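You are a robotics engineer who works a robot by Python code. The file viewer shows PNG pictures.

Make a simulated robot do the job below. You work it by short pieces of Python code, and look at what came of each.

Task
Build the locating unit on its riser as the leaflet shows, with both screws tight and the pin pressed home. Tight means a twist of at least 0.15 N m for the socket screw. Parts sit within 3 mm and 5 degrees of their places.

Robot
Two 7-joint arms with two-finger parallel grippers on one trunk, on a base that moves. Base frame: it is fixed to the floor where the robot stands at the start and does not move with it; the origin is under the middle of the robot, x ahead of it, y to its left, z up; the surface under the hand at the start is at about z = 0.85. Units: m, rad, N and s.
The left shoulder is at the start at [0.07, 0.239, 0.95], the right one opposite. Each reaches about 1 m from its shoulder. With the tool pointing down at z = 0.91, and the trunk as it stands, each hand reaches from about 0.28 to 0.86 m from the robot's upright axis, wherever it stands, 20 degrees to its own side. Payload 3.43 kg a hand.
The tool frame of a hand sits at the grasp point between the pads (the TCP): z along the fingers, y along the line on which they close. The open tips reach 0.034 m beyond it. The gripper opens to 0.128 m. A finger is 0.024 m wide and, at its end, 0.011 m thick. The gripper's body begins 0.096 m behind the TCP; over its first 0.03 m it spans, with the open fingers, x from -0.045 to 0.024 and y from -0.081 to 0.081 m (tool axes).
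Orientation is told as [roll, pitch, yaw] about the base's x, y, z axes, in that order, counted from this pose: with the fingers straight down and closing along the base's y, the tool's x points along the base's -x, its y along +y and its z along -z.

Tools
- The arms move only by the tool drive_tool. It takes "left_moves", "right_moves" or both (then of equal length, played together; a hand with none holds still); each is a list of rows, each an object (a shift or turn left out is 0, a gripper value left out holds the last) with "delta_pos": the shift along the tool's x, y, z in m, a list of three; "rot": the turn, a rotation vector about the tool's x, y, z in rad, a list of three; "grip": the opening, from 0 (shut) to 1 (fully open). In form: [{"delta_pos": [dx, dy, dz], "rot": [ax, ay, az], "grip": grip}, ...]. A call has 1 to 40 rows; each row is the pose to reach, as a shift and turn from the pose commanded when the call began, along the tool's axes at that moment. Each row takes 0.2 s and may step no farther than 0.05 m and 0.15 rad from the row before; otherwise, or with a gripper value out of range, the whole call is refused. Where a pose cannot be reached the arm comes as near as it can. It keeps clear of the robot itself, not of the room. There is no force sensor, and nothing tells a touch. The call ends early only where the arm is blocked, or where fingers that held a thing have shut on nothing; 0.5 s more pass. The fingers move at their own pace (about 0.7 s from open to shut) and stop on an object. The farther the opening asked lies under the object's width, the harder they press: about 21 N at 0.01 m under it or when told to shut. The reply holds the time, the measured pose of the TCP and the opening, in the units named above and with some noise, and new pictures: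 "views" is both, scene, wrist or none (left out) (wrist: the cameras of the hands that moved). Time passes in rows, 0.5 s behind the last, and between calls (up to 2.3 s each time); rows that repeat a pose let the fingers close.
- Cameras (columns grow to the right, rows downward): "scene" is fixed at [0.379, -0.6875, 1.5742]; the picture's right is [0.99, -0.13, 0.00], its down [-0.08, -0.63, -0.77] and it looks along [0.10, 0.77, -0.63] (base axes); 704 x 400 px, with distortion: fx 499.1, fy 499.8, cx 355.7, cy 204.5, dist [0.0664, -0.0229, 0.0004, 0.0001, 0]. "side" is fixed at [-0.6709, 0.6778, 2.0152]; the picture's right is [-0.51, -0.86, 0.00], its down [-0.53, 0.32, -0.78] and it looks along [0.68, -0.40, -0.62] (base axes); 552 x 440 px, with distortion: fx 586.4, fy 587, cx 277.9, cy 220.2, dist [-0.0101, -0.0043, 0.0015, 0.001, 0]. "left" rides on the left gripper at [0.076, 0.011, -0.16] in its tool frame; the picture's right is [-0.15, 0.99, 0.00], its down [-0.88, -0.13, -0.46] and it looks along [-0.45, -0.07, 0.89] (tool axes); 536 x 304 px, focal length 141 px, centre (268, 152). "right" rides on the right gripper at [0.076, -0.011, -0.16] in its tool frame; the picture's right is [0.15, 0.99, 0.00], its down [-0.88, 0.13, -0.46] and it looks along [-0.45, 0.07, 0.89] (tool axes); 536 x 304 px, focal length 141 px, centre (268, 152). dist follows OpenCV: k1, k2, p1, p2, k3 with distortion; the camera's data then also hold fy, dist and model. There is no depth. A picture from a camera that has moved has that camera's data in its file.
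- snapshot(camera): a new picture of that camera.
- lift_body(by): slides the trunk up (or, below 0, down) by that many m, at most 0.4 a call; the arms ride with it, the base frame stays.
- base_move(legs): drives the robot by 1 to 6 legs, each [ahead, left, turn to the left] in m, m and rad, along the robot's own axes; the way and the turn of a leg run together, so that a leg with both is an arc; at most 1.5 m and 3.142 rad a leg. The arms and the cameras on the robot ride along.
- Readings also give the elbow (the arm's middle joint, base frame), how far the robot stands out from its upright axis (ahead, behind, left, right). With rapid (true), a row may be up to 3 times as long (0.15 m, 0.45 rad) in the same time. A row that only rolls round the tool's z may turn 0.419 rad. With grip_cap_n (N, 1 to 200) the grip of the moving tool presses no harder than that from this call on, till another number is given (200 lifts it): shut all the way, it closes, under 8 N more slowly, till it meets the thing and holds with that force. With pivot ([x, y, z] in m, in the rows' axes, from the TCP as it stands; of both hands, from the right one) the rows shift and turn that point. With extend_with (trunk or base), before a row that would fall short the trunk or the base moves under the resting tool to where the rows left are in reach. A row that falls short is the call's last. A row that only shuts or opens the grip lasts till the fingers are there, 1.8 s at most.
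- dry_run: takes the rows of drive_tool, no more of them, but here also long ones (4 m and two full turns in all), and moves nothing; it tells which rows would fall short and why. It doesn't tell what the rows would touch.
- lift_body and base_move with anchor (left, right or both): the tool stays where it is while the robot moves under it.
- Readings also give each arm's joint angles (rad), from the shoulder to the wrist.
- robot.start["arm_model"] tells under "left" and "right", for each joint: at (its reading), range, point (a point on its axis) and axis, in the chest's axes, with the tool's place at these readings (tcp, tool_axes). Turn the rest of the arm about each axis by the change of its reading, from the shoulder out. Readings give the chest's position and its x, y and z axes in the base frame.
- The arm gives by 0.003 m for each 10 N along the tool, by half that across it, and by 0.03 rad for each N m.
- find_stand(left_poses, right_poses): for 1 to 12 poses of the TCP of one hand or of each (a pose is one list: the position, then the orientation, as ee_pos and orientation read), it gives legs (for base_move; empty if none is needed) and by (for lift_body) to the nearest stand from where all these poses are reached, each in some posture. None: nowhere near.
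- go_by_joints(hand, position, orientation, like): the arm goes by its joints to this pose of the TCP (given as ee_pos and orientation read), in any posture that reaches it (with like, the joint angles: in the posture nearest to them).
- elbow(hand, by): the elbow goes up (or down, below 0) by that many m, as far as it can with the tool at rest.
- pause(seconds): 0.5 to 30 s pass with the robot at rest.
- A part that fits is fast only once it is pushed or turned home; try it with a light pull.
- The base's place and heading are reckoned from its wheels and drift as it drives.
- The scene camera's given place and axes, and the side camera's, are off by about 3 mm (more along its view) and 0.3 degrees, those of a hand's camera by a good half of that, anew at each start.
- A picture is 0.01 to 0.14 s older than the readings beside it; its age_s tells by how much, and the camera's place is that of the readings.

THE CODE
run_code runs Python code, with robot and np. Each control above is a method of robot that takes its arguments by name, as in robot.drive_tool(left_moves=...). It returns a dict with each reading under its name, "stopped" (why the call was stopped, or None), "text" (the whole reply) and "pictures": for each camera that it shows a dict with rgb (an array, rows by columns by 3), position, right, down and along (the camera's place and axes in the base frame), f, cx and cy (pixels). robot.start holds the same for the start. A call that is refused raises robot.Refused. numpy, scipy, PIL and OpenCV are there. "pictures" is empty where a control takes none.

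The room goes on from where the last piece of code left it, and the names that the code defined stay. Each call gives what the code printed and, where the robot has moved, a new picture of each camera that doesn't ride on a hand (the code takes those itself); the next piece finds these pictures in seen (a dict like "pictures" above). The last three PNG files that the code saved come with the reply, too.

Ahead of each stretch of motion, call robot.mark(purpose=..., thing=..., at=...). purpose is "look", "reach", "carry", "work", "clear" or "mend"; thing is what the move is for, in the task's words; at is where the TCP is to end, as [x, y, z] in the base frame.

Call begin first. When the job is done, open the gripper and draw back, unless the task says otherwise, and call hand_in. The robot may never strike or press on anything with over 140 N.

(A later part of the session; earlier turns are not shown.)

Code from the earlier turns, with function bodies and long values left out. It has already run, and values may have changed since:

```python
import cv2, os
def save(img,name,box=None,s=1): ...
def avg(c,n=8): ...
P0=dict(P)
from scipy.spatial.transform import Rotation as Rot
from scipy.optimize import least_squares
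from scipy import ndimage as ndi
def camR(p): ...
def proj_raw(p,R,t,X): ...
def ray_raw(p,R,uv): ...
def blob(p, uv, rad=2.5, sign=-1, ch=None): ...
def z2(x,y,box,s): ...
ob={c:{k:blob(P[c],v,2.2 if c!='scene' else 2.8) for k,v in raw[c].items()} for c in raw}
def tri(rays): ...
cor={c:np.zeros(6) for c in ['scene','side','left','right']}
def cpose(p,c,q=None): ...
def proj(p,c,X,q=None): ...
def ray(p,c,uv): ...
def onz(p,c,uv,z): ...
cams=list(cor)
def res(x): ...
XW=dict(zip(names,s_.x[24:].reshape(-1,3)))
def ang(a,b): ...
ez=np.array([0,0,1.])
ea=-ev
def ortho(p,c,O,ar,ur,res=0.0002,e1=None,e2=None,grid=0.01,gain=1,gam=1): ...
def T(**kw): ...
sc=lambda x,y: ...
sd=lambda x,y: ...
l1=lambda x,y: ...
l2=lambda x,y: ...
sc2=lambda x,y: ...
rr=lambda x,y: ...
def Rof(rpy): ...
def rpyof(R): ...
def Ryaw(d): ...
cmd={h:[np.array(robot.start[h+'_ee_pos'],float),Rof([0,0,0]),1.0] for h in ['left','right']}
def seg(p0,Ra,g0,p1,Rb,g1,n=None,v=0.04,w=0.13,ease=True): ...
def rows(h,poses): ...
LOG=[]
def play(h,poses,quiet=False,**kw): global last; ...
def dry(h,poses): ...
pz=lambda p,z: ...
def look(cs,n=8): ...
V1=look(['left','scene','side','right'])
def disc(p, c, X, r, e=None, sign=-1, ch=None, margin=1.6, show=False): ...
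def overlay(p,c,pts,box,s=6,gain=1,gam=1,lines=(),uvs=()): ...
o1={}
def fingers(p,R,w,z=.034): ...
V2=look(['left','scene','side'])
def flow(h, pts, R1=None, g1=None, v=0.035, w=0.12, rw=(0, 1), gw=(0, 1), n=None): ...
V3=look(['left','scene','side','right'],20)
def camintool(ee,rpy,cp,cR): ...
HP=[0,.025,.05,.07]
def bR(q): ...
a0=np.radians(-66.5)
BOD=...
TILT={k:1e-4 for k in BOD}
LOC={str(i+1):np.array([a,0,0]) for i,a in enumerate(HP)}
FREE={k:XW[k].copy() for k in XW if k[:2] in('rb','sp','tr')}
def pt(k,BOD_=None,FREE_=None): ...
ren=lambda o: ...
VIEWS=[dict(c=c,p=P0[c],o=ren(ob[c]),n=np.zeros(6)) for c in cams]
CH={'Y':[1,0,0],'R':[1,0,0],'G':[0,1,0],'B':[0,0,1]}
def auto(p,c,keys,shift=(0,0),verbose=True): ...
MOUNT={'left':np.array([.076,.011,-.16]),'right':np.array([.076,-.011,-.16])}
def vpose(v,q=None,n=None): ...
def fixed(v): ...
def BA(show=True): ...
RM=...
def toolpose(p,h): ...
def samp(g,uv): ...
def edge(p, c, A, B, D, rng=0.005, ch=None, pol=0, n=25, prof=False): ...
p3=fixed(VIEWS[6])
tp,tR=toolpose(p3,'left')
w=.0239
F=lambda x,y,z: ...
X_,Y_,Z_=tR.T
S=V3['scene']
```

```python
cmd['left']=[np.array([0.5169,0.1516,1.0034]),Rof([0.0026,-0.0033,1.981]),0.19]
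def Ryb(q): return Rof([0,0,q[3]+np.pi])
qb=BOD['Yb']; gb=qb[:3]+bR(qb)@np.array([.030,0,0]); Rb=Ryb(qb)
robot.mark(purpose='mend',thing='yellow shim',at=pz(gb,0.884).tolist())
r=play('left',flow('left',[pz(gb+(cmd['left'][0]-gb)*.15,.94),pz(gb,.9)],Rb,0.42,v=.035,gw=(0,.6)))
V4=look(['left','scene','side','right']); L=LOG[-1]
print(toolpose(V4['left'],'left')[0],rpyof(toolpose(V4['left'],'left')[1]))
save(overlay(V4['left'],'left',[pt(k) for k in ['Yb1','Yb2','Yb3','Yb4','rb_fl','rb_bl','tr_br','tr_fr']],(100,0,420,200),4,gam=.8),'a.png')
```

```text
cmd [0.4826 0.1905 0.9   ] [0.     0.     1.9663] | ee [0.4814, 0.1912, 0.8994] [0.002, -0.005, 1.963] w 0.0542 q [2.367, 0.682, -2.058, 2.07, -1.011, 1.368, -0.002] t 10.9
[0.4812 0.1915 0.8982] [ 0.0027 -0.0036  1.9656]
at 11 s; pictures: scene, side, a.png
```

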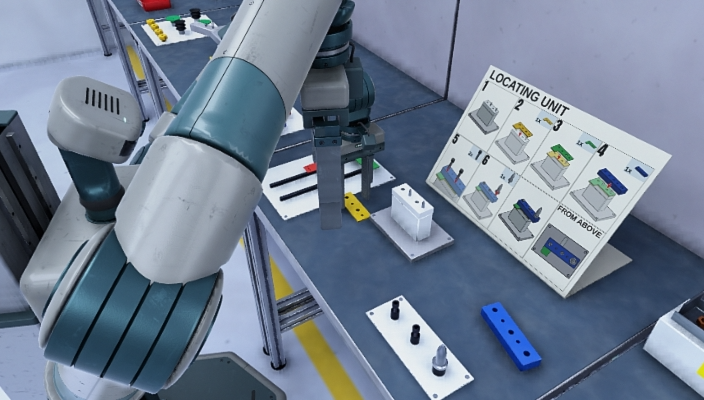

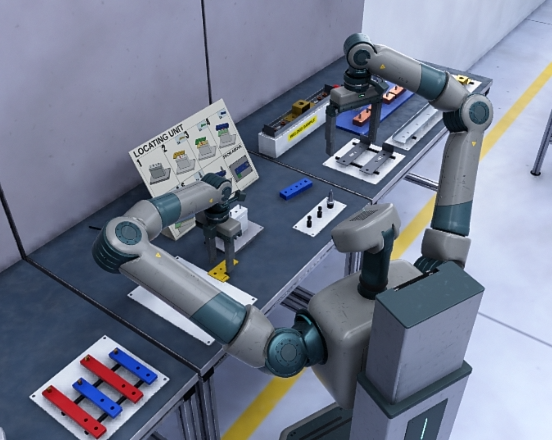

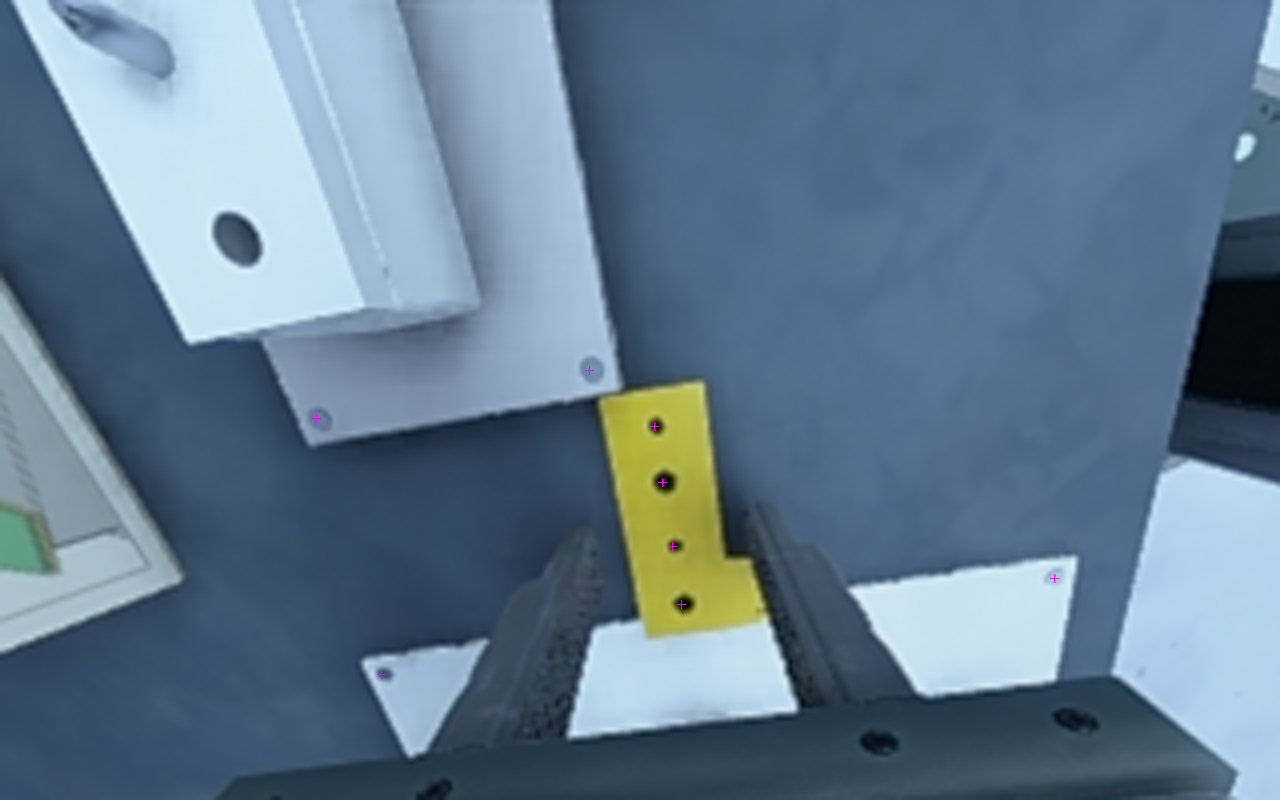

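```python
def lin(p):
    q=dict(p); q['rgb']=255*(np.clip(p['rgb'],0,255)/255)**2.2; return q
VIEWS.append(dict(c='left',p=V4['left'],o=auto(V4['left'],'left',['H1','rb_fl','rb_bl','tr_br','Yb1','Yb2','Yb3','Yb4'],(.5,0)),n=np.zeros(6))); v4=VIEWS[-1]
VIEWS.append(dict(c='side',p=V4['side'],o=auto(V4['side'],'side',['Yb1','Yb2']),n=np.zeros(6)))
BA()
p4=fixed(v4); tp,tR=toolpose(p4,'left'); print(tp,rpyof(tR),'cmd',cmd['left'][0])
def BX(k,a,u,z=0): q=BOD[k]; return q[:3]+bR(q)@np.array([a,u,z])
for nm,f in (('gam',lambda p:p),('lin',lin)):
  for k,pp in (('H',p4),('H',fixed(VIEWS[6])),('Yb',p4)):
    A_,U_,Z_=bR(BOD[k]).T; pp=f(pp); ch=[1,1,0]
    a1,a2=(-.005,.015) if k=='H' else (.03,.07)
    print(nm,k,'u+ %.2f'%(18+1000*edge(pp,'left',BX(k,a1,.018),BX(k,a2,.018),U_,.003,ch)),'u- %.2f'%(-18+1000*edge(pp,'left',BX(k,a1,-.018),BX(k,a2,-.018),U_,.003,ch)),'a- %.2f'%(-13+1000*edge(pp,'left',BX(k,-.013,-.012),BX(k,-.013,.012),A_,.003,[0,0,1])),'a+ %.2f'%(82+1000*edge(pp,'left',BX(k,.082,-.012),BX(k,.082,.005),A_,.003,ch)),'hole',disc(pp,'left',BX(k,0,0),.004,ch=[1,0,0])[1]*2000)
print('tab edge',15+1000*edge(p4,'left',BX('Yb',.015,-.021),BX('Yb',.015,-.027),A_,.003,[1,0,0]))
print('tcp in shim frame',bR(BOD['Yb']).T@(tp+tR[:,2]*.034-BOD['Yb'][:3]))
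# dowel in profile
d=BX('H',.025,0); vdir=d-p4['position']; e1=np.cross(vdir,ez); e1/=np.linalg.norm(e1)
save(ortho(p4,'left',d,(-.01,.01),(-.005,.025),res=.00004,e1=e1,e2=ez,grid=.002),'a.png')
```

```text
H1 [1.77 0.67] 8.2; rb_fl [ 0.59 -0.11] 8.1; rb_bl [0.96 0.16] 8.0; tr_br [ 0.84 -0.11] 6.9; Yb1 [ 0.68 -0.08] 7.6; Yb2 [ 0.74 -0.12] 5.0; Yb3 [ 0.57 -0.12] 8.0; Yb4 [ 0.59 -0.11] 5.0; 
Yb1 [ 0.08 -0.18] 8.0; Yb2 [ 0.08 -0.06] 3.0; 
scene rms 0.10 {'Y3': [-0.4, -0.1]} []
side rms 0.13 {} []
left rms 0.09 {} [ 0.  -0.9  1.7  0.2 -0.1 -0.1]
right rms 0.11 {} [-0.3 -0.3 -0.3 -0.1 -0.  -0.1]
left rms 0.07 {} [-0.7  0.7  0.4 -0.2 -0.4  0.2]
left rms 0.05 {} [-0.4  1.2  1.4 -1.   0.1 -0.1]
left rms 0.07 {} [ 1.5 -1.3 -0.9  0.6  0.4 -0.3]
scene rms 0.07 {} []
side rms 0.11 {} []
side rms 0.06 {} []
left rms 0.04 {} [ 0.7 -0.6 -1.5  0.4 -0.1  0.4]
side rms 0.05 {} []
scene [ 0.0007 -0.0027  0.0027 -0.0018 -0.0012 -0.0032]
side [-0.0008 -0.0019  0.0016 -0.0021  0.0019 -0.0024]
left [-0.0046  0.0007 -0.0016 -0.0006  0.0013 -0.0003]
right [-0.0004 -0.0007  0.0001 -0.0002 -0.0008  0.0018]
G [0.5159 0.3874 0.8656] [-66.435  -0.   ]
R [0.4185 0.3488 0.8645] [-66.4154  -0.    ]
Y [0.3208 0.3268 0.8663] [-66.6838   0.0001]
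B [ 0.692  -0.1522  0.8697] [-77.7114  -0.0001]
H [0.5795 0.1253 0.9395] [-66.6719   0.    ]
Yb [0.4707 0.2179 0.8559] [-67.1817   2.1825]
{'rb_fl': np.float64(0.8614), 'sp_fl': np.float64(0.8538), 'tr_fl': np.float64(0.8537)}
[0.4818 0.1915 0.8987] [ 0.0018 -0.0041  1.9641] cmd [0.4826 0.1905 0.9   ]
gam H u+ 18.25 u- -18.05 a- -14.08 a+ 83.43 hole 8.265402277087277
gam H u+ 18.06 u- -18.07 a- -14.33 a+ 81.81 hole 7.569100189912217
gam Yb u+ 18.47 u- -18.31 a- -13.78 a+ 82.39 hole 7.661428460318224
lin H u+ 18.08 u- -18.03 a- -14.04 a+ 83.52 hole 8.516235823098153
lin H u+ 17.92 u- -18.06 a- -14.27 a+ 81.77 hole 8.287726969833182
lin Yb u+ 18.17 u- -18.02 a- -14.39 a+ 82.13 hole 9.223560141935339
tab edge 16.01112834949485
tcp in shim frame [ 0.0281 -0.0001  0.0099]
at 11 s; pictures: a.png
```

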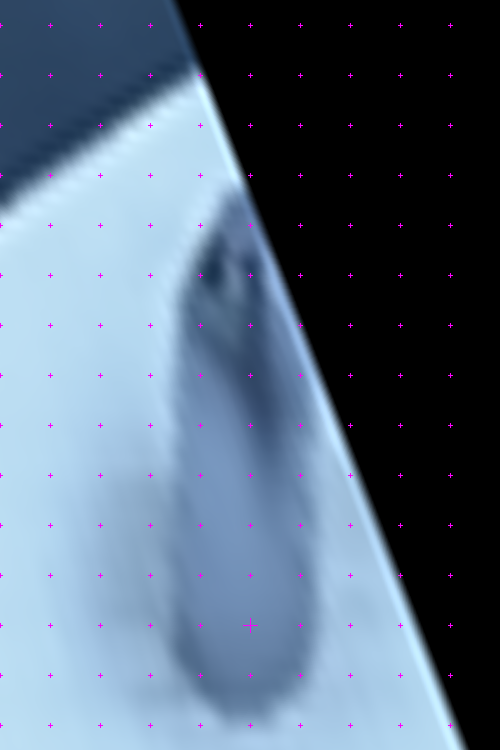

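```python
cmd['left']=[np.array([0.4817,0.1914,0.8990]),Rof([0.0018,-0.004,1.9645]),cmd['left'][2]]
gb=BX('Yb',.0308,0); Rb=Ryb(BOD['Yb']); g=pz(gb,.8833)
r=play('left',[(pz(gb,.894),Rb,.42),(pz(gb,.887),Rb,.39),(g,Rb,.36),(g,Rb,.28),(g,Rb,0.0)])
V5=look(['left','scene','side'])
print(toolpose(V5['left'],'left')[0])
r=play('left',[(pz(gb,.886),Rb,0),(pz(gb-.0005*ea,.889),Rb,0)])
V6=look(['left','scene','side'])
print(toolpose(V6['left'],'left')[0])
save(np.hstack([overlay(V['left'],'left',[],(230,75,310,180),8,gam=.8) for V in (V5,V6)]),'a.png')
save(np.hstack([overlay(V['scene'],'scene',[],(330,170,385,230),12,gam=.8) for V in (V5,V6)]),'b.png')
save(np.hstack([overlay(V['side'],'side',[],(200,240,250,295),12,gam=.8) for V in (V5,V6)]),'c.png')
o5=auto(V5['left'],'left',['Yb1','Yb2','Yb3','Yb4'],(.3,0))
def holes(p,c,o,ch=[1,0,0],pref=None):
    pp=dict(pref); pp['rgb']=p['rgb']
    return {k:disc(pp,c,pt(k),.0043 if k[-1] in '135' else .003,e=v,ch=ch)[0] for k,v in o.items()}
o6=holes(V6['left'],'left',o5,pref=V5['left']); print({k:o6[k]-o5[k] for k in o5})
```

```text
cmd [0.4827 0.1895 0.8833] [0.     0.     1.9691] | ee [0.4844, 0.1889, 0.8843] [0.0, 0.005, 1.971] w 0.0358 q [2.342, 0.684, -2.065, 2.087, -1.042, 1.339, 0.021] t 12.7
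[0.4831 0.1902 0.8838]
cmd [0.4825 0.19   0.889 ] [0.     0.     1.9691] | ee [0.4837, 0.1884, 0.888] [0.0, 0.005, 1.971] w 0.0357 q [2.347, 0.686, -2.059, 2.082, -1.033, 1.347, 0.017] t 13.5
[0.4829 0.1878 0.8886]
Yb1 [-0.55  0.52] 7.5; Yb2 [-0.51  0.49] 4.9; Yb3 [-0.41  0.71] 8.1; Yb4 [-0.61  0.75] 5.1; 
{'Yb1': array([-0.0328,  0.0632]), 'Yb2': array([-0.0042,  0.0047]), 'Yb3': array([-0.0067,  0.0072]), 'Yb4': array([-0.0064,  0.0045])}
at 13 s; pictures: scene, side, a.png, b.png, c.png
```

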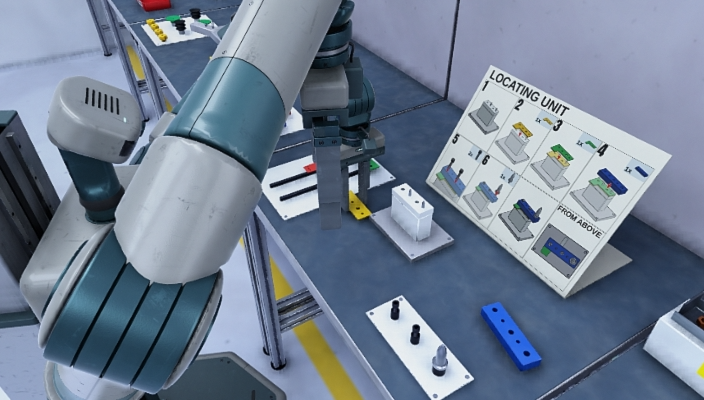

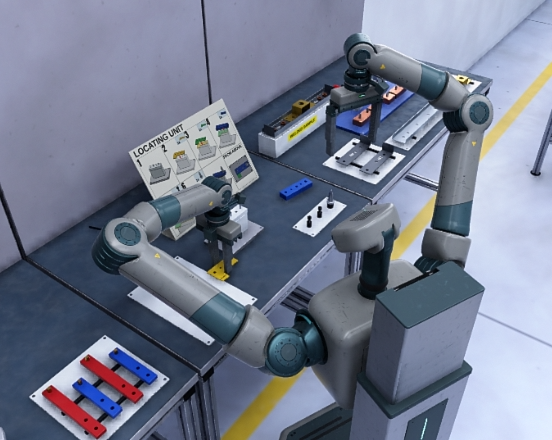

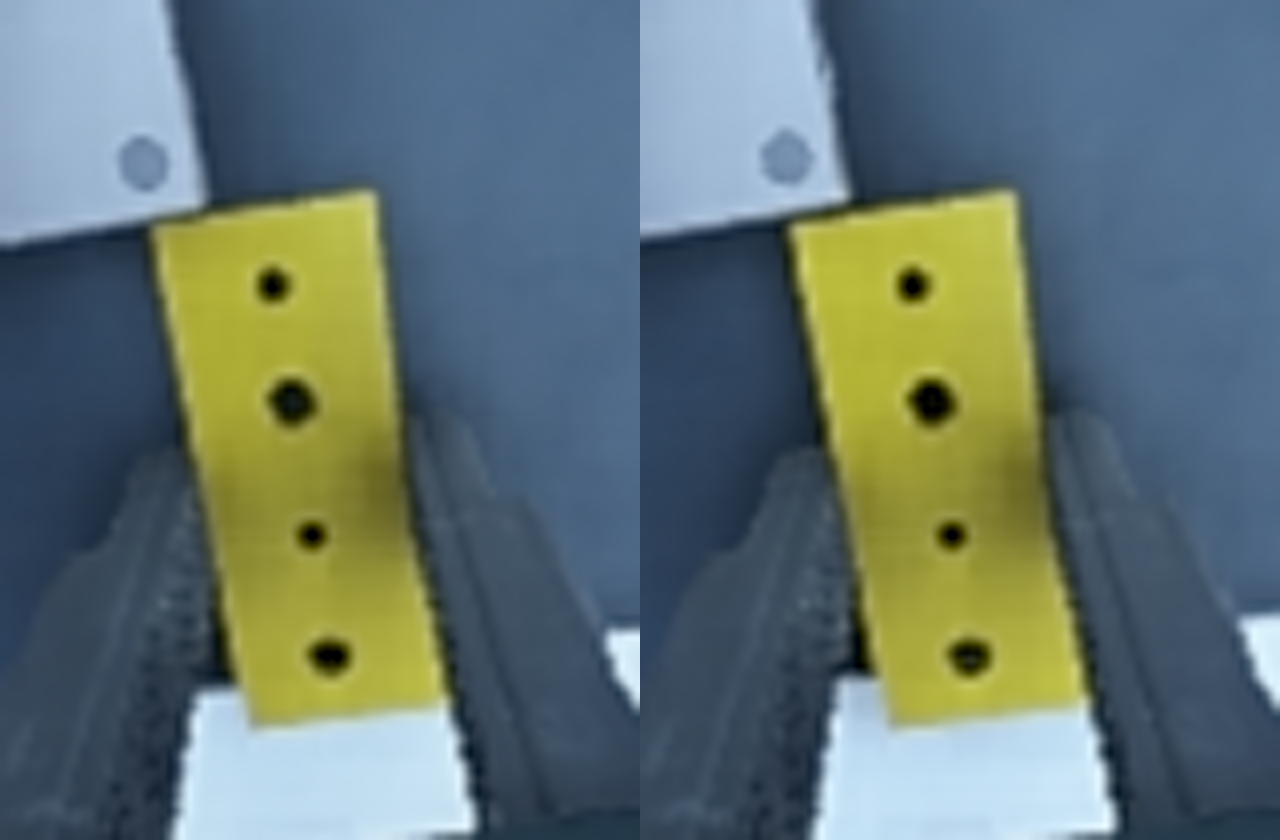

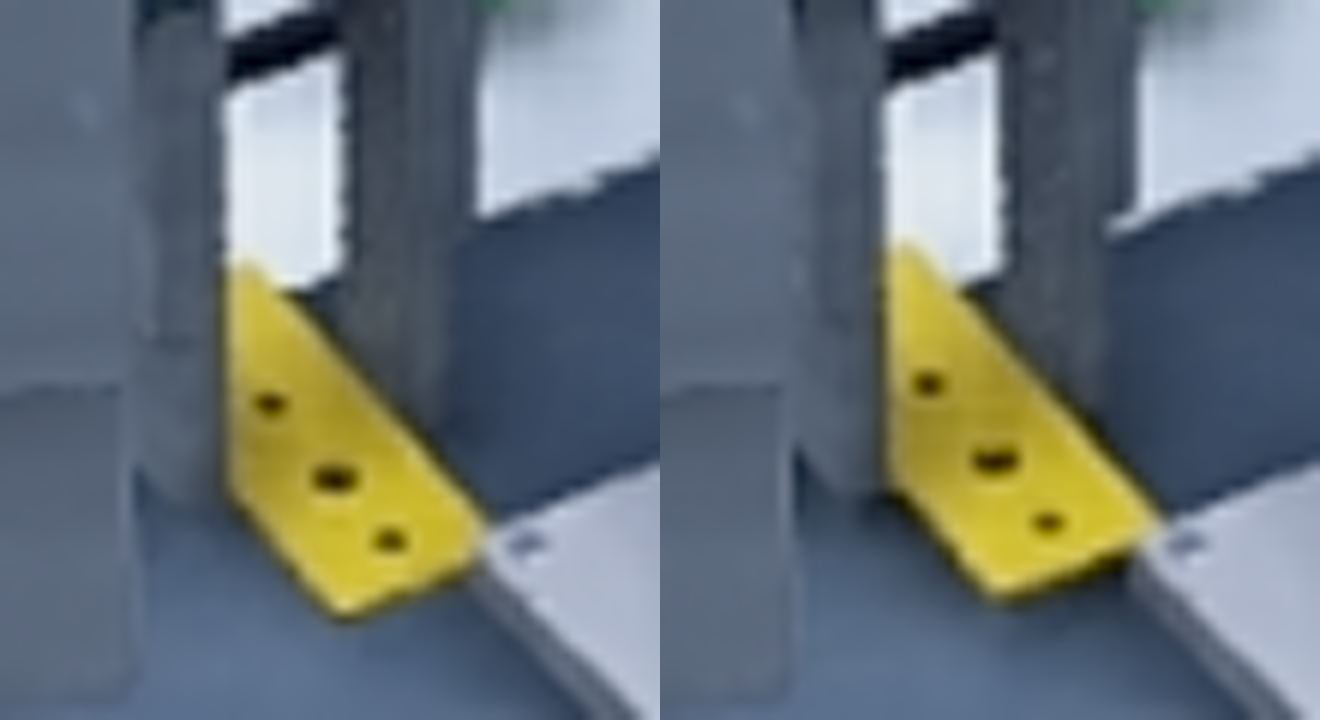

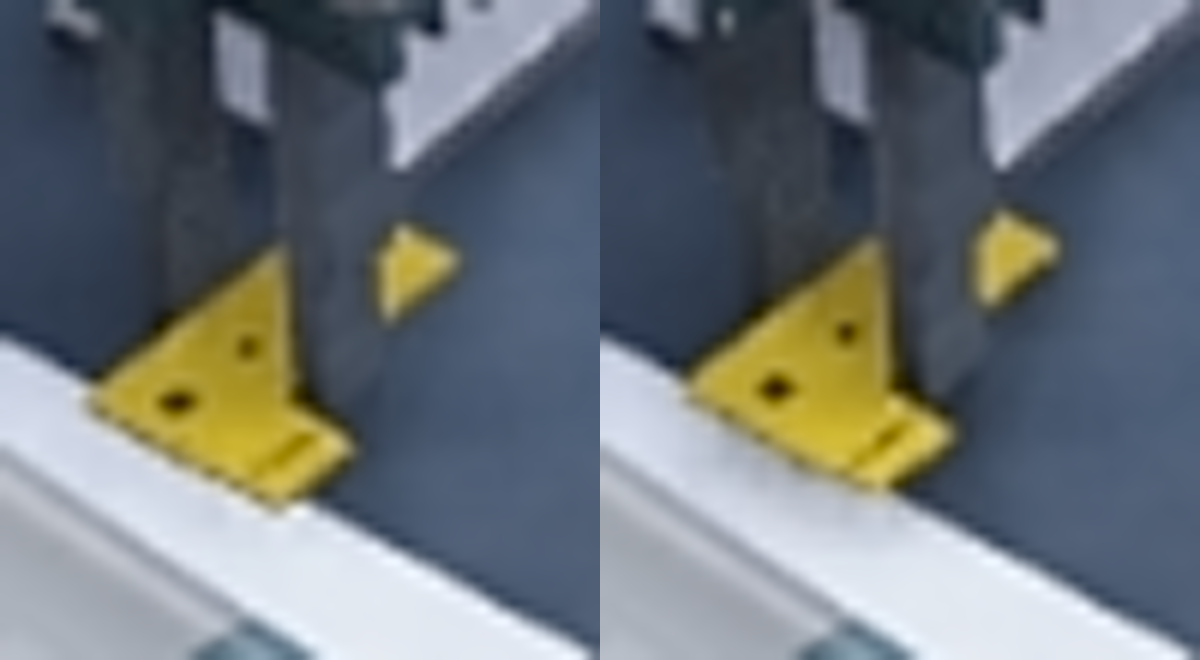

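```python
def locate(p,c,o,sp=.0006,sr=.0018,pts=None):
    # refine one hand view's pose from known marks
    v=dict(c=c,p=p,o=o,n=np.zeros(6)); X=np.array([pt(k) if pts is None or k not in pts else pts[k] for k in o]); uv=np.array(list(o.values()))
    def f(n):
        R,t=vpose(v,None,n); return np.r_[((proj_raw(p,R,t,X)-.5-uv)/.1).ravel(),n[:3]/sr,n[3:]/sp]
    s=least_squares(f,np.zeros(6),loss='soft_l1',f_scale=2,x_scale=.001); v['n']=s.x
    print('loc res',np.round(s.fun[:-6]*.1,2),'n',np.round(s.x*1000,1)); return v
v5=locate(V5['left'],'left',auto(V5['left'],'left',['H1','rb_fl','rb_bl','tr_br'],(-.5,.5)))
p5=fixed(v5); tp,tR=toolpose(p5,'left'); print(tp,rpyof(tR))
def fitbody(obs,q0,sig):
    # obs: list of (picture,cam,{holeindex:uv})
    def f(q):
        r=[((proj(p,c,np.array([q[:3]+bR(q)@LOC[k[-1]] for k in o]))-np.array(list(o.values())))/.1).ravel() for p,c,o in obs]
        return np.concatenate(r+[(q-q0)/np.array(sig)])
    s=least_squares(f,q0,loss='soft_l1',f_scale=2,x_scale=.001); print('body res',np.round(s.fun[:-6]*.1,2)); return s.x
q=fitbody([(p5,'left',o5)],BOD['Yb'],[.01,.01,.0001,.1,.002,1e-4]); print(q,BOD['Yb'])
held=(tR.T@(q[:3]-tp),tR.T@bR(q)); print(held[0])
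def toolfor(held,pos,Rb):
    R=Rb@held[1].T; return pos-R@held[0],R
RH=bR(BOD['H'])
ph,Rh=toolfor(held,BX('H',0,0,.027),RH); print(ph,rpyof(Rh))
robot.mark(purpose='carry',thing='yellow shim',at=(ph-[0,0,.022]).tolist())
g=cmd['left'][0].copy()
r=play('left',flow('left',[pz(g,.915)],Rh,n=3))
V7=look(['left']); o7=holes(V7['left'],'left',o5,pref=V5['left']); d=np.array([o7[k]-o5[k] for k in o5]); print(d)
if np.abs(np.median(d,0)).max()<.06:
    r=play('left',flow('left',[pz(g+(ph-g)*.06,.975),pz(g+(ph-g)*.3,ph[2]+.004),ph],v=.022))
    V7=look(['left','scene','side'])
    save(overlay(V7['left'],'left',[pt(k) for k in FREE],(130,0,430,200),4,gam=.9),'a.png')
    save(overlay(V7['scene'],'scene',[],(365,150,465,270),9,gam=.9),'b.png')
```

```text
H1 [0.57 1.1 ] 8.3; rb_fl [0.22 0.46] 7.9; rb_bl [0.16 0.34] 7.9; tr_br [0.02 0.28] 7.2; 
loc res [-0.   -0.06 -0.07  0.05  0.02  0.07  0.05 -0.03] n [ 0.4  0.6  1.   0.4 -0.6 -0.1]
[0.4834 0.1897 0.8838] [0.0031 0.0041 1.9706]
body res [ 0.05  0.01 -0.01  0.1  -0.12 -0.06  0.07 -0.03]
[ 0.4715  0.2184  0.8559 -1.1722  0.038  -0.    ] [ 0.4707  0.2179  0.8559 -1.1725  0.0381  0.    ]
[-0.0312 -0.0003  0.0277]
[0.5912 0.0977 0.9955] [0.0031 0.0421 1.9792]
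cmd [0.4825 0.19   0.915 ] [0.0031 0.0421 1.9792] | ee [0.4846, 0.1892, 0.9158] [0.004, 0.045, 1.982] w 0.0357 q [2.386, 0.705, -2.04, 2.058, -0.988, 1.361, -0.003] t 14.4
[[ 0.1073  0.4456]
 [-0.0266  0.0161]
 [ 0.0047 -0.0284]
 [-0.003   0.0187]]
cmd [0.5912 0.0977 0.9955] [0.0031 0.0421 1.9792] | ee [0.5927, 0.0966, 0.9976] [0.0, 0.047, 1.98] w 0.0357 q [2.314, 0.391, -1.953, 1.517, -0.888, 1.522, -0.169] t 17.6
at 18 s; pictures: scene, side, a.png, b.png
```

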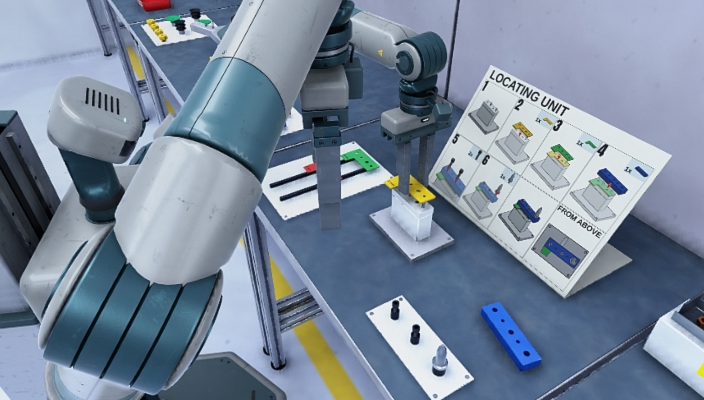

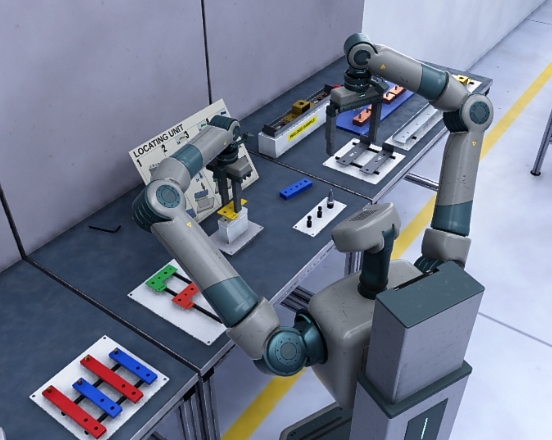

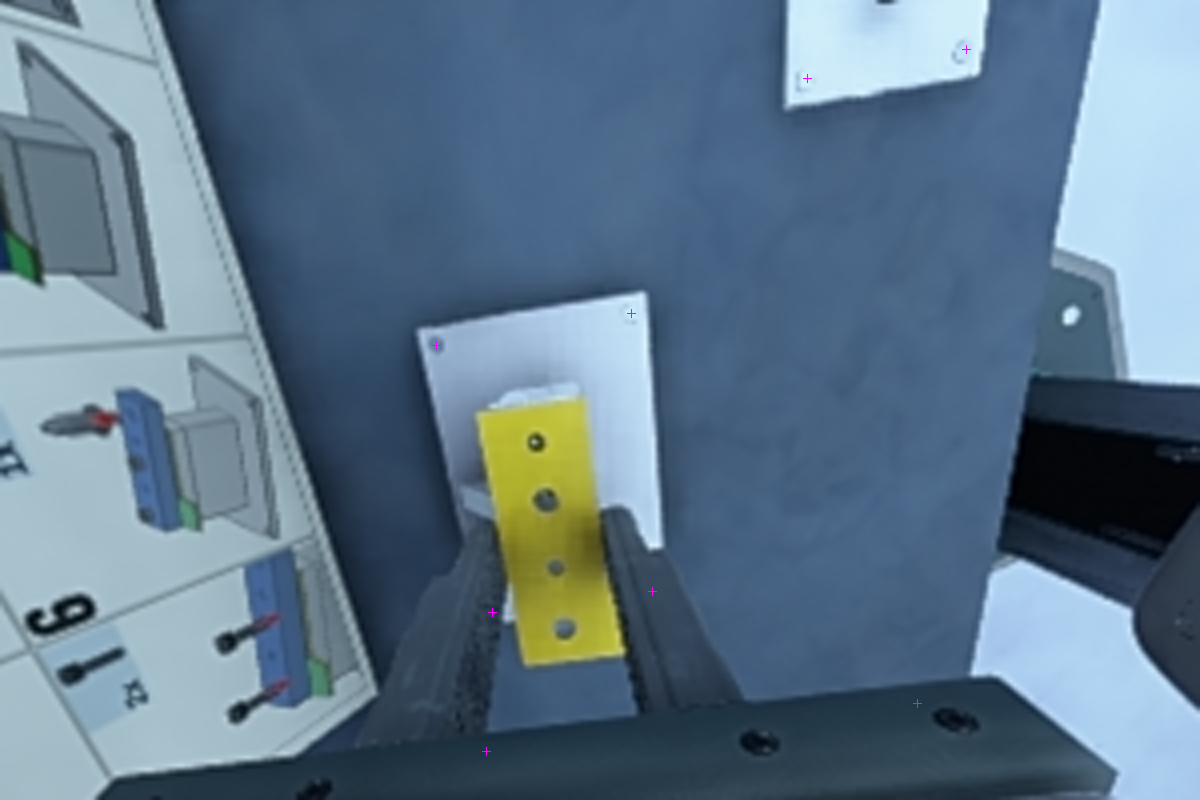

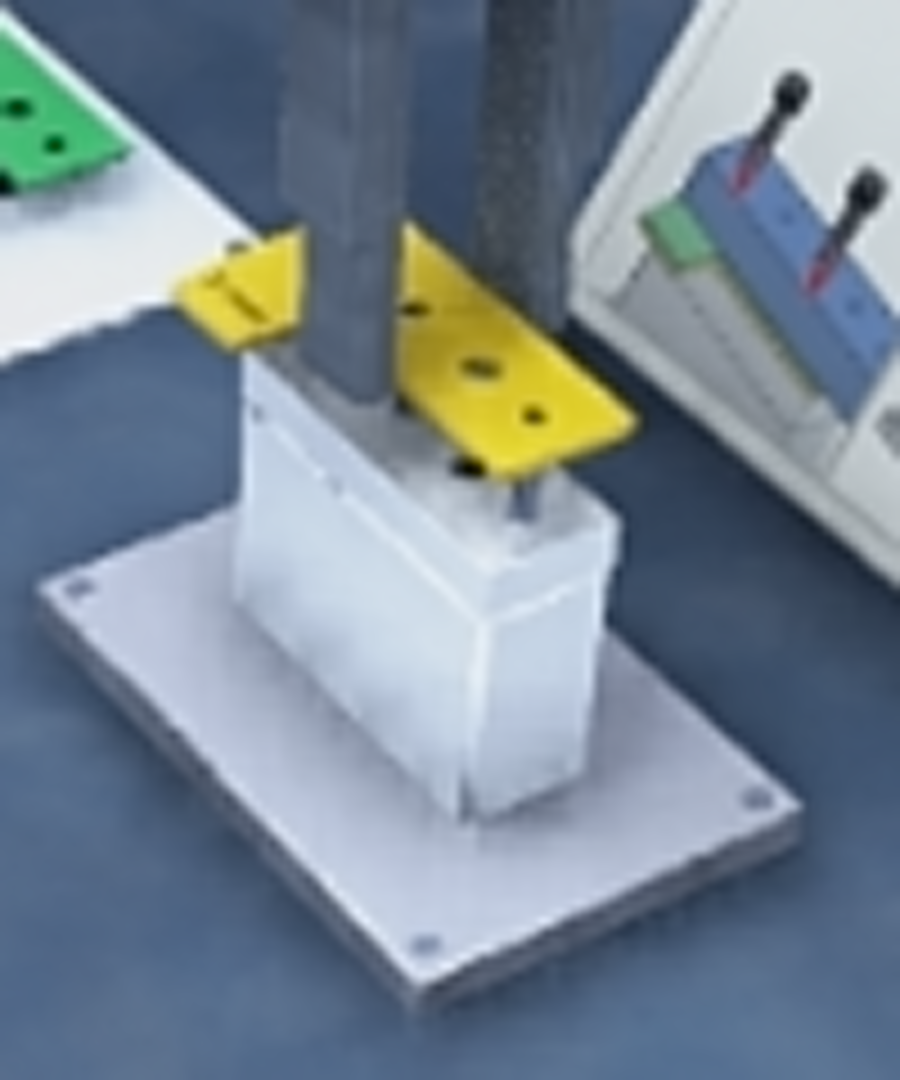

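```python
def edgepts(p,c,A,B,rng=2.0,step=4,thr=4):
    # sub-pixel edge points near the projected segment (linear light)
    if '_lin' not in p:
        p['_lin']=[ndi.spline_filter(255*(np.clip(p['rgb'][...,i],0,255)/255)**2.2) for i in range(3)]
    a,b=proj(p,c,np.array([A,B])); Ln=np.linalg.norm(b-a); t=(b-a)/Ln; nn=np.array([-t[1],t[0]])
    m=max(1,int(round(Ln/step))); out=[]; o=np.linspace(-rng-1,rng+1,int((rng+1)*20)+1)
    for i in range(m):
        s=np.linspace(i/m,(i+1)/m,7); base=a+(b-a)*s[:,None]
        uv=base[None]+o[:,None,None]*nn
        I=np.stack([ndi.map_coordinates(g,[uv[...,1],uv[...,0]],order=3,prefilter=False,mode='nearest').mean(1) for g in p['_lin']],1)
        D=np.gradient(I,axis=0)*10; d=np.linalg.norm(D,axis=1); dd=d.copy(); dd[np.abs(o)>rng]=0; j=dd.argmax()
        if d[j]<thr: continue
        d=D@D[j]/d[j]; lo=hi=j
        while lo>0 and d[lo-1]>.3*d[j]:lo-=1
        while hi<len(o)-1 and d[hi+1]>.3*d[j]:hi+=1
        w=d[lo:hi+1]-.3*d[j]; out.append(base.mean(0)+nn*(o[lo:hi+1]*w).sum()/w.sum())
    return np.array(out).reshape(-1,2)
p3=fixed(VIEWS[6]); HB=lambda X:(np.atleast_2d(X)-BOD['H'][:3])@bR(BOD['H'])
print({k:HB(FREE[k])[0] for k in FREE if k[:2]=='rb'})
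zb=-.0797
for A,B in [((-.04,.053),(.11,.053)),((-.04,-.055),(.11,-.055)),((.115,-.05),(.115,.05)),((-.045,-.04),(-.045,.05))]:
    e=edgepts(p3,'left',BX('H',*A,zb),BX('H',*B,zb),step=15); X=HB(np.array([onz(p3,'left',u,BOD['H'][2]+zb) for u in e])); print(np.round(X[:,:2].T*1000,1))
for A,B in [((-.01,.018),(.08,.018)),((-.01,-.018),(.08,-.018)),((.082,-.016),(.082,.016)),((-.014,-.016),(-.014,.016))]:
    e=edgepts(p3,'left',BX('H',*A,0),BX('H',*B,0),step=10); X=HB(np.array([onz(p3,'left',u,BOD['H'][2]) for u in e])); print(np.round(X[:,:2].T*1000,1))
save(overlay(V7['side'],'side',[],(200,185,270,260),12,gam=.9),'a.png')
```

```text
{'rb_bl': array([-0.0363,  0.0471, -0.0782]), 'rb_br': array([ 0.1076,  0.0475, -0.0782]), 'rb_fl': array([-0.0361, -0.0467, -0.0781]), 'rb_fr': array([ 0.1078, -0.0464, -0.0782])}
[[-24.5   4.8  31.6  56.3  79.   99.9]
 [ 55.1  55.4  55.5  55.7  55.6  55.7]]
[[-24.2   5.3  32.2  56.8  79.4 100.2]
 [-54.4 -54.4 -54.4 -54.3 -54.2 -54.2]]
[[116.  116.1 115.9 115.6]
 [-37.8 -13.2  11.8  37.1]]
[[-44.  -44.1 -44.3]
 [-25.3   4.5  34.7]]
[[-2.2 12.6 26.6 39.7 52.  63.7 74.7]
 [17.9 18.  18.  18.1 18.1 18.1 18.1]]
[[ -2.2  12.7  26.6  39.7  52.1  63.7  74.7]
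 [-18.2 -18.1 -18.1 -18.1 -17.9 -18.  -18.5]]
[[ 81.8  81.8  81.8]
 [-10.7  -0.1  10.6]]
[[-14.3 -14.2]
 [ -8.    8. ]]
at 18 s; pictures: a.png
```

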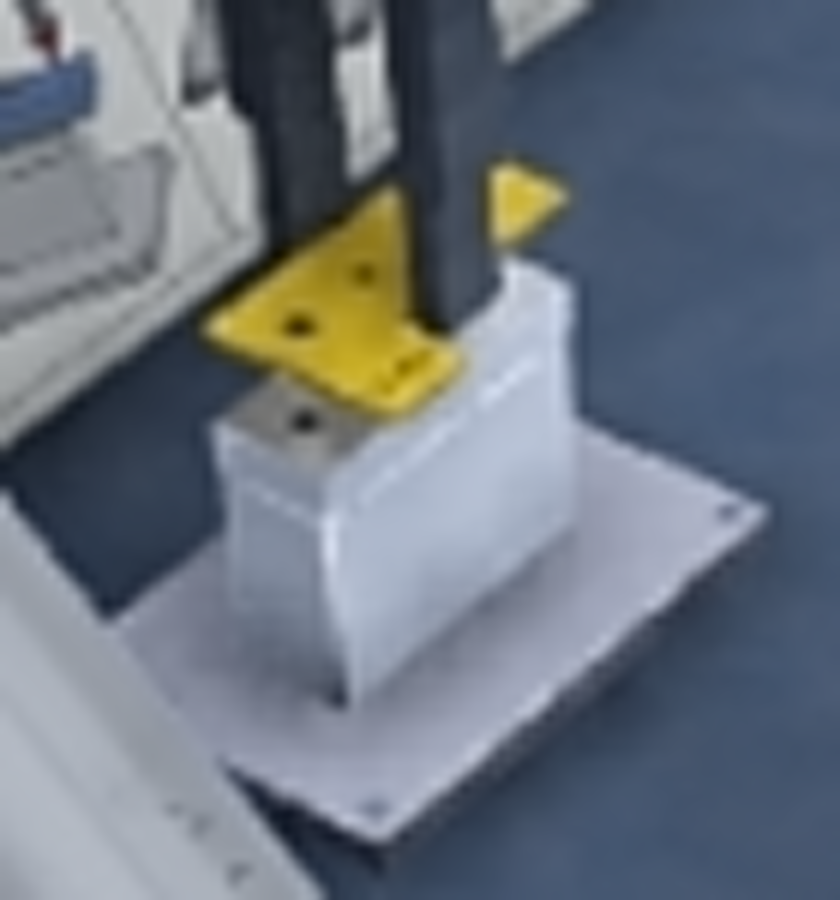

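```python
def lres(p,R,t,A,B,e):
    a,b=proj_raw(p,R,t,np.array([A,B]))-.5; d=(b-a)/np.linalg.norm(b-a); return (e-a)@np.array([-d[1],d[0]])
def joint(h,V,wedges,wpts,bedges,bpts,q0,heldprior=None,sig=[.005,.005,.005,.03,.03,.01],iters=2):
    # wedges: world segments seen by the hand camera; bedges: {cam:[(A,B) local]}; bpts: {cam:[(local,uv)]}
    v=dict(c=h,p=V[h],n=np.zeros(6)); q=q0.copy()
    for it in range(iters):
        ph_=fixed(v); pics={c:(ph_ if c==h else V[c]) for c in V}
        WE=[(A,B,edgepts(ph_,h,A,B,rng=2 if it==0 else 1,step=6)) for A,B in wedges]
        BE=[(c,np.array(A),np.array(B),edgepts(pics[c],c,q[:3]+bR(q)@A,q[:3]+bR(q)@B,rng=2 if it==0 else 1,step=6)) for c in bedges for A,B in bedges[c]]
        def f(x,rep=False):
            n=x[:6];q=x[6:];Rq=bR(q);PS={c:(vpose(v,None,n) if c==h else cpose(V[c],c)) for c in V}
            r=[lres(V[h],*PS[h],A,B,e) for A,B,e in WE]+[(proj_raw(V[h],*PS[h],X)[0]-.5-uv) for X,uv in wpts]
            r+=[lres(V[c],*PS[c],q[:3]+Rq@A,q[:3]+Rq@B,e) for c,A,B,e in BE]+[(proj_raw(V[c],*PS[c],q[:3]+Rq@X)[0]-.5-uv) for c in bpts for X,uv in bpts[c]]
            if rep: print('res',[np.round(np.abs(a).max(),2).item() if len(a) else None for a in r])
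            r=[a/.12 for a in r]+[n[:3]/.0018,n[3:]/.0007,(q-q0)/np.array(sig)]
            if heldprior is not None:
                tp,tR=toolpose(fixed(dict(v,n=n)),h); r+=[(tR.T@(q[:3]-tp)-heldprior[0])/.0004,Rot.from_matrix(heldprior[1].T@tR.T@Rq).as_rotvec()/.006]
            return np.concatenate(r)
        s=least_squares(f,np.r_[v['n'],q],loss='cauchy',f_scale=2,x_scale=.001); v['n']=s.x[:6]; q=s.x[6:]
    f(s.x,True); tp,tR=toolpose(fixed(v),h)
    print('n',np.round(v['n']*1000,1),'tool-cmd',np.round((tp-cmd[h][0])*1000,2),np.round(Rot.from_matrix(tR@cmd[h][1].T).as_rotvec()*1000,1))
    return v,q,tp,tR
def qof(pos,R): return np.r_[pos,Rot.from_matrix(R).as_euler('ZYX')]
def report(q):
    print('hole2 off',np.round(HB(q[:3]+bR(q)@LOC['2'])[0]*1000-[25,0,0],2),'hole4 off',np.round(HB(q[:3]+bR(q)@LOC['4'])[0]*1000-[70,0,0],2),'dyaw,pitch,roll',np.round(np.degrees(q[3:]-BOD['H'][3:]),2))
WB=[(BX('H',.05,.0557,zb),BX('H',.11,.0557,zb)),(BX('H',.02,-.0544,zb),BX('H',.11,-.0542,zb)),(BX('H',.1161,-.05,zb),BX('H',.1157,.05,zb))]
tp,tR=toolpose(V7['left'],'left'); q0=qof(tp+tR@held[0],tR@held[1])
def hp(p,c,q,ks,ch): return [(LOC[k],disc(p,c,q[:3]+bR(q)@LOC[k],.0043 if k in '135' else .003,ch=ch)[0]) for k in ks]
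bed={'left':[((.048,.018,0),(.08,.018,0)),((.048,-.018,0),(.08,-.018,0)),((-.014,-.015,0),(-.014,.015,0))],'scene':[((.02,.018,0),(.078,.018,0))],'side':[((-.01,.018,0),(.035,.018,0))]}
bp={'left':[(LOC[k[-1]],u) for k,u in o5.items()],'scene':hp(V7['scene'],'scene',q0,'34',[1,0,0]),'side':hp(V7['side'],'side',q0,'12',[1,0,0])}
v7,q,tp,tR=joint('left',V7,WB,[(FREE['rb_br'],disc(V7['left'],'left',FREE['rb_br'],.004)[0])],bed,bp,q0,held)
report(q)
outl=np.array([(-14,18),(82,18),(82,-18),(16,-18),(16,-42),(-14,-42),(-14,18)])/1000; outl=np.c_[outl,np.zeros(7)]
top=[BX('H',a,u) for a,u in [(-.014,.018),(.082,.018),(.082,-.018),(-.014,-.018),(-.014,.018)]]
save(np.hstack([overlay(fixed(v7),'left',[BX('H',.07,0,.017),BX('H',.025,0,.017)],(235,85,300,175),11,lines=[q[:3]+outl@bR(q).T,top]),overlay(V7['scene'],'scene',[],(378,150,443,240),11,lines=[q[:3]+outl@bR(q).T,top])]),'a.png')
```

```text
res [0.21, 0.17, 0.3, 0.12, 0.21, 0.15, 0.12, 0.08, 0.03, 0.19, 0.22, 0.07, 0.13, 0.03, 0.18, 0.01, 0.09]
n [ 0.5 -3.2  1.3 -1.  -0.3  0.9] tool-cmd [ 0.5  -0.53  1.52] [-3.5 -6.9  4.7]
hole2 off [ 0.83  0.33 28.92] hole4 off [ 0.83  0.51 28.96] dyaw,pitch,roll [ 0.22 -0.04  0.2 ]
at 18 s; pictures: a.png
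```

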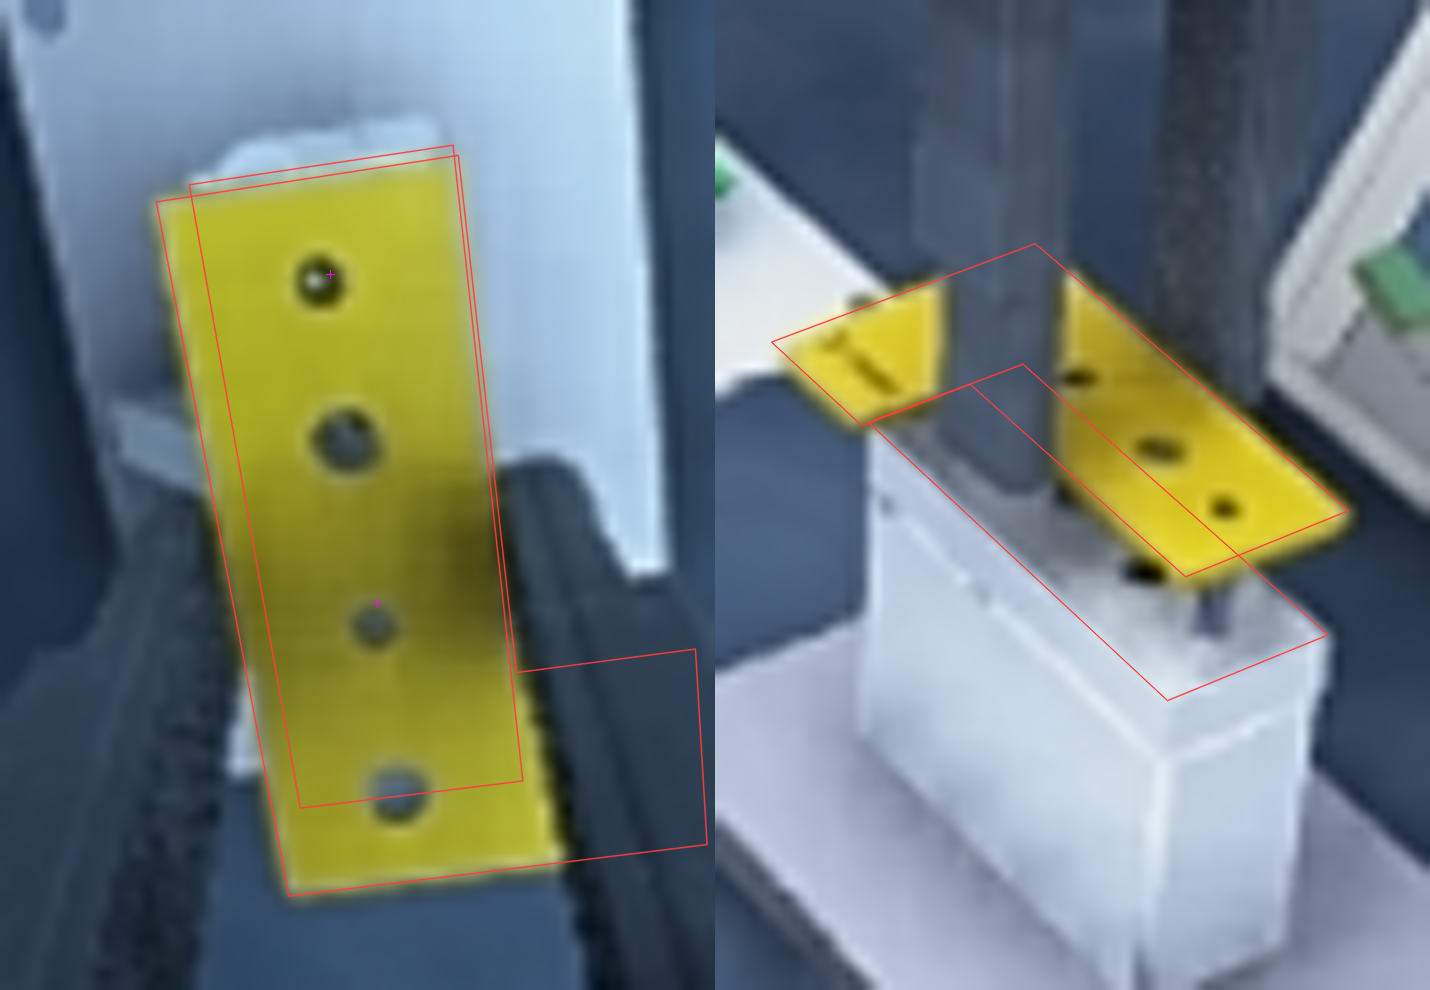

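```python
def corrected(h,q,tp,target_pos,target_R,gain_rot=1):
    # commanded pose that brings the held body from q to the target
    dR=Rot.from_rotvec(Rot.from_matrix(target_R@bR(q).T).as_rotvec()*gain_rot).as_matrix()
    tnew=target_pos+dR@(tp-q[:3])
    return cmd[h][0]+(tnew-tp),dR@cmd[h][1]
p1,R1=corrected('left',q,tp,BX('H',0,0,.013),RH)
r=play('left',[(p1+[0,0,dz],R1,0) for dz in (.011,.007,.0035,0)])
V8=look(['left','scene','side'])
tp,tR=toolpose(V8['left'],'left'); q0=qof(BX('H',0,0,.013),RH)
bed['scene']=[((.02,.018,0),(.078,.018,0)),((-.014,-.04,0),(-.014,-.015,0))]
bed['side']=[((-.01,.018,0),(.035,.018,0))]
v8,q,tp,tR=joint('left',V8,WB,[(FREE['rb_br'],disc(V8['left'],'left',FREE['rb_br'],.004)[0])],bed,{'scene':hp(V8['scene'],'scene',q0,'3',[1,0,0]),'side':hp(V8['side'],'side',q0,'1',[1,0,0])},q0,held)
report(q)
save(np.hstack([overlay(fixed(v8),'left',[],(235,85,300,175),11),overlay(V8['scene'],'scene',[],(378,150,443,240),11)]),'a.png')
```

```text
cmd [0.5907 0.0983 0.9796] [0.0066 0.0414 1.9755] | ee [0.5922, 0.0993, 0.9816] [0.007, 0.043, 1.973] w 0.0357 q [2.304, 0.396, -1.974, 1.546, -0.892, 1.489, -0.173] t 19.6
res [0.21, 0.31, 0.15, 0.2, 0.16, 0.18, 0.08, 0.08, 0.24, 0.08, 0.15, 0.11]
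n [ 0.9 -1.3  2.7 -0.1 -0.3  0.9] tool-cmd [ 0.49 -0.55  0.47] [-1.  -1.   0.9]
hole2 off [-0.34 -0.14 11.91] hole4 off [-0.34 -0.25 11.85] dyaw,pitch,roll [-0.14  0.08  0.03]
at 20 s; pictures: scene, side, a.png
```

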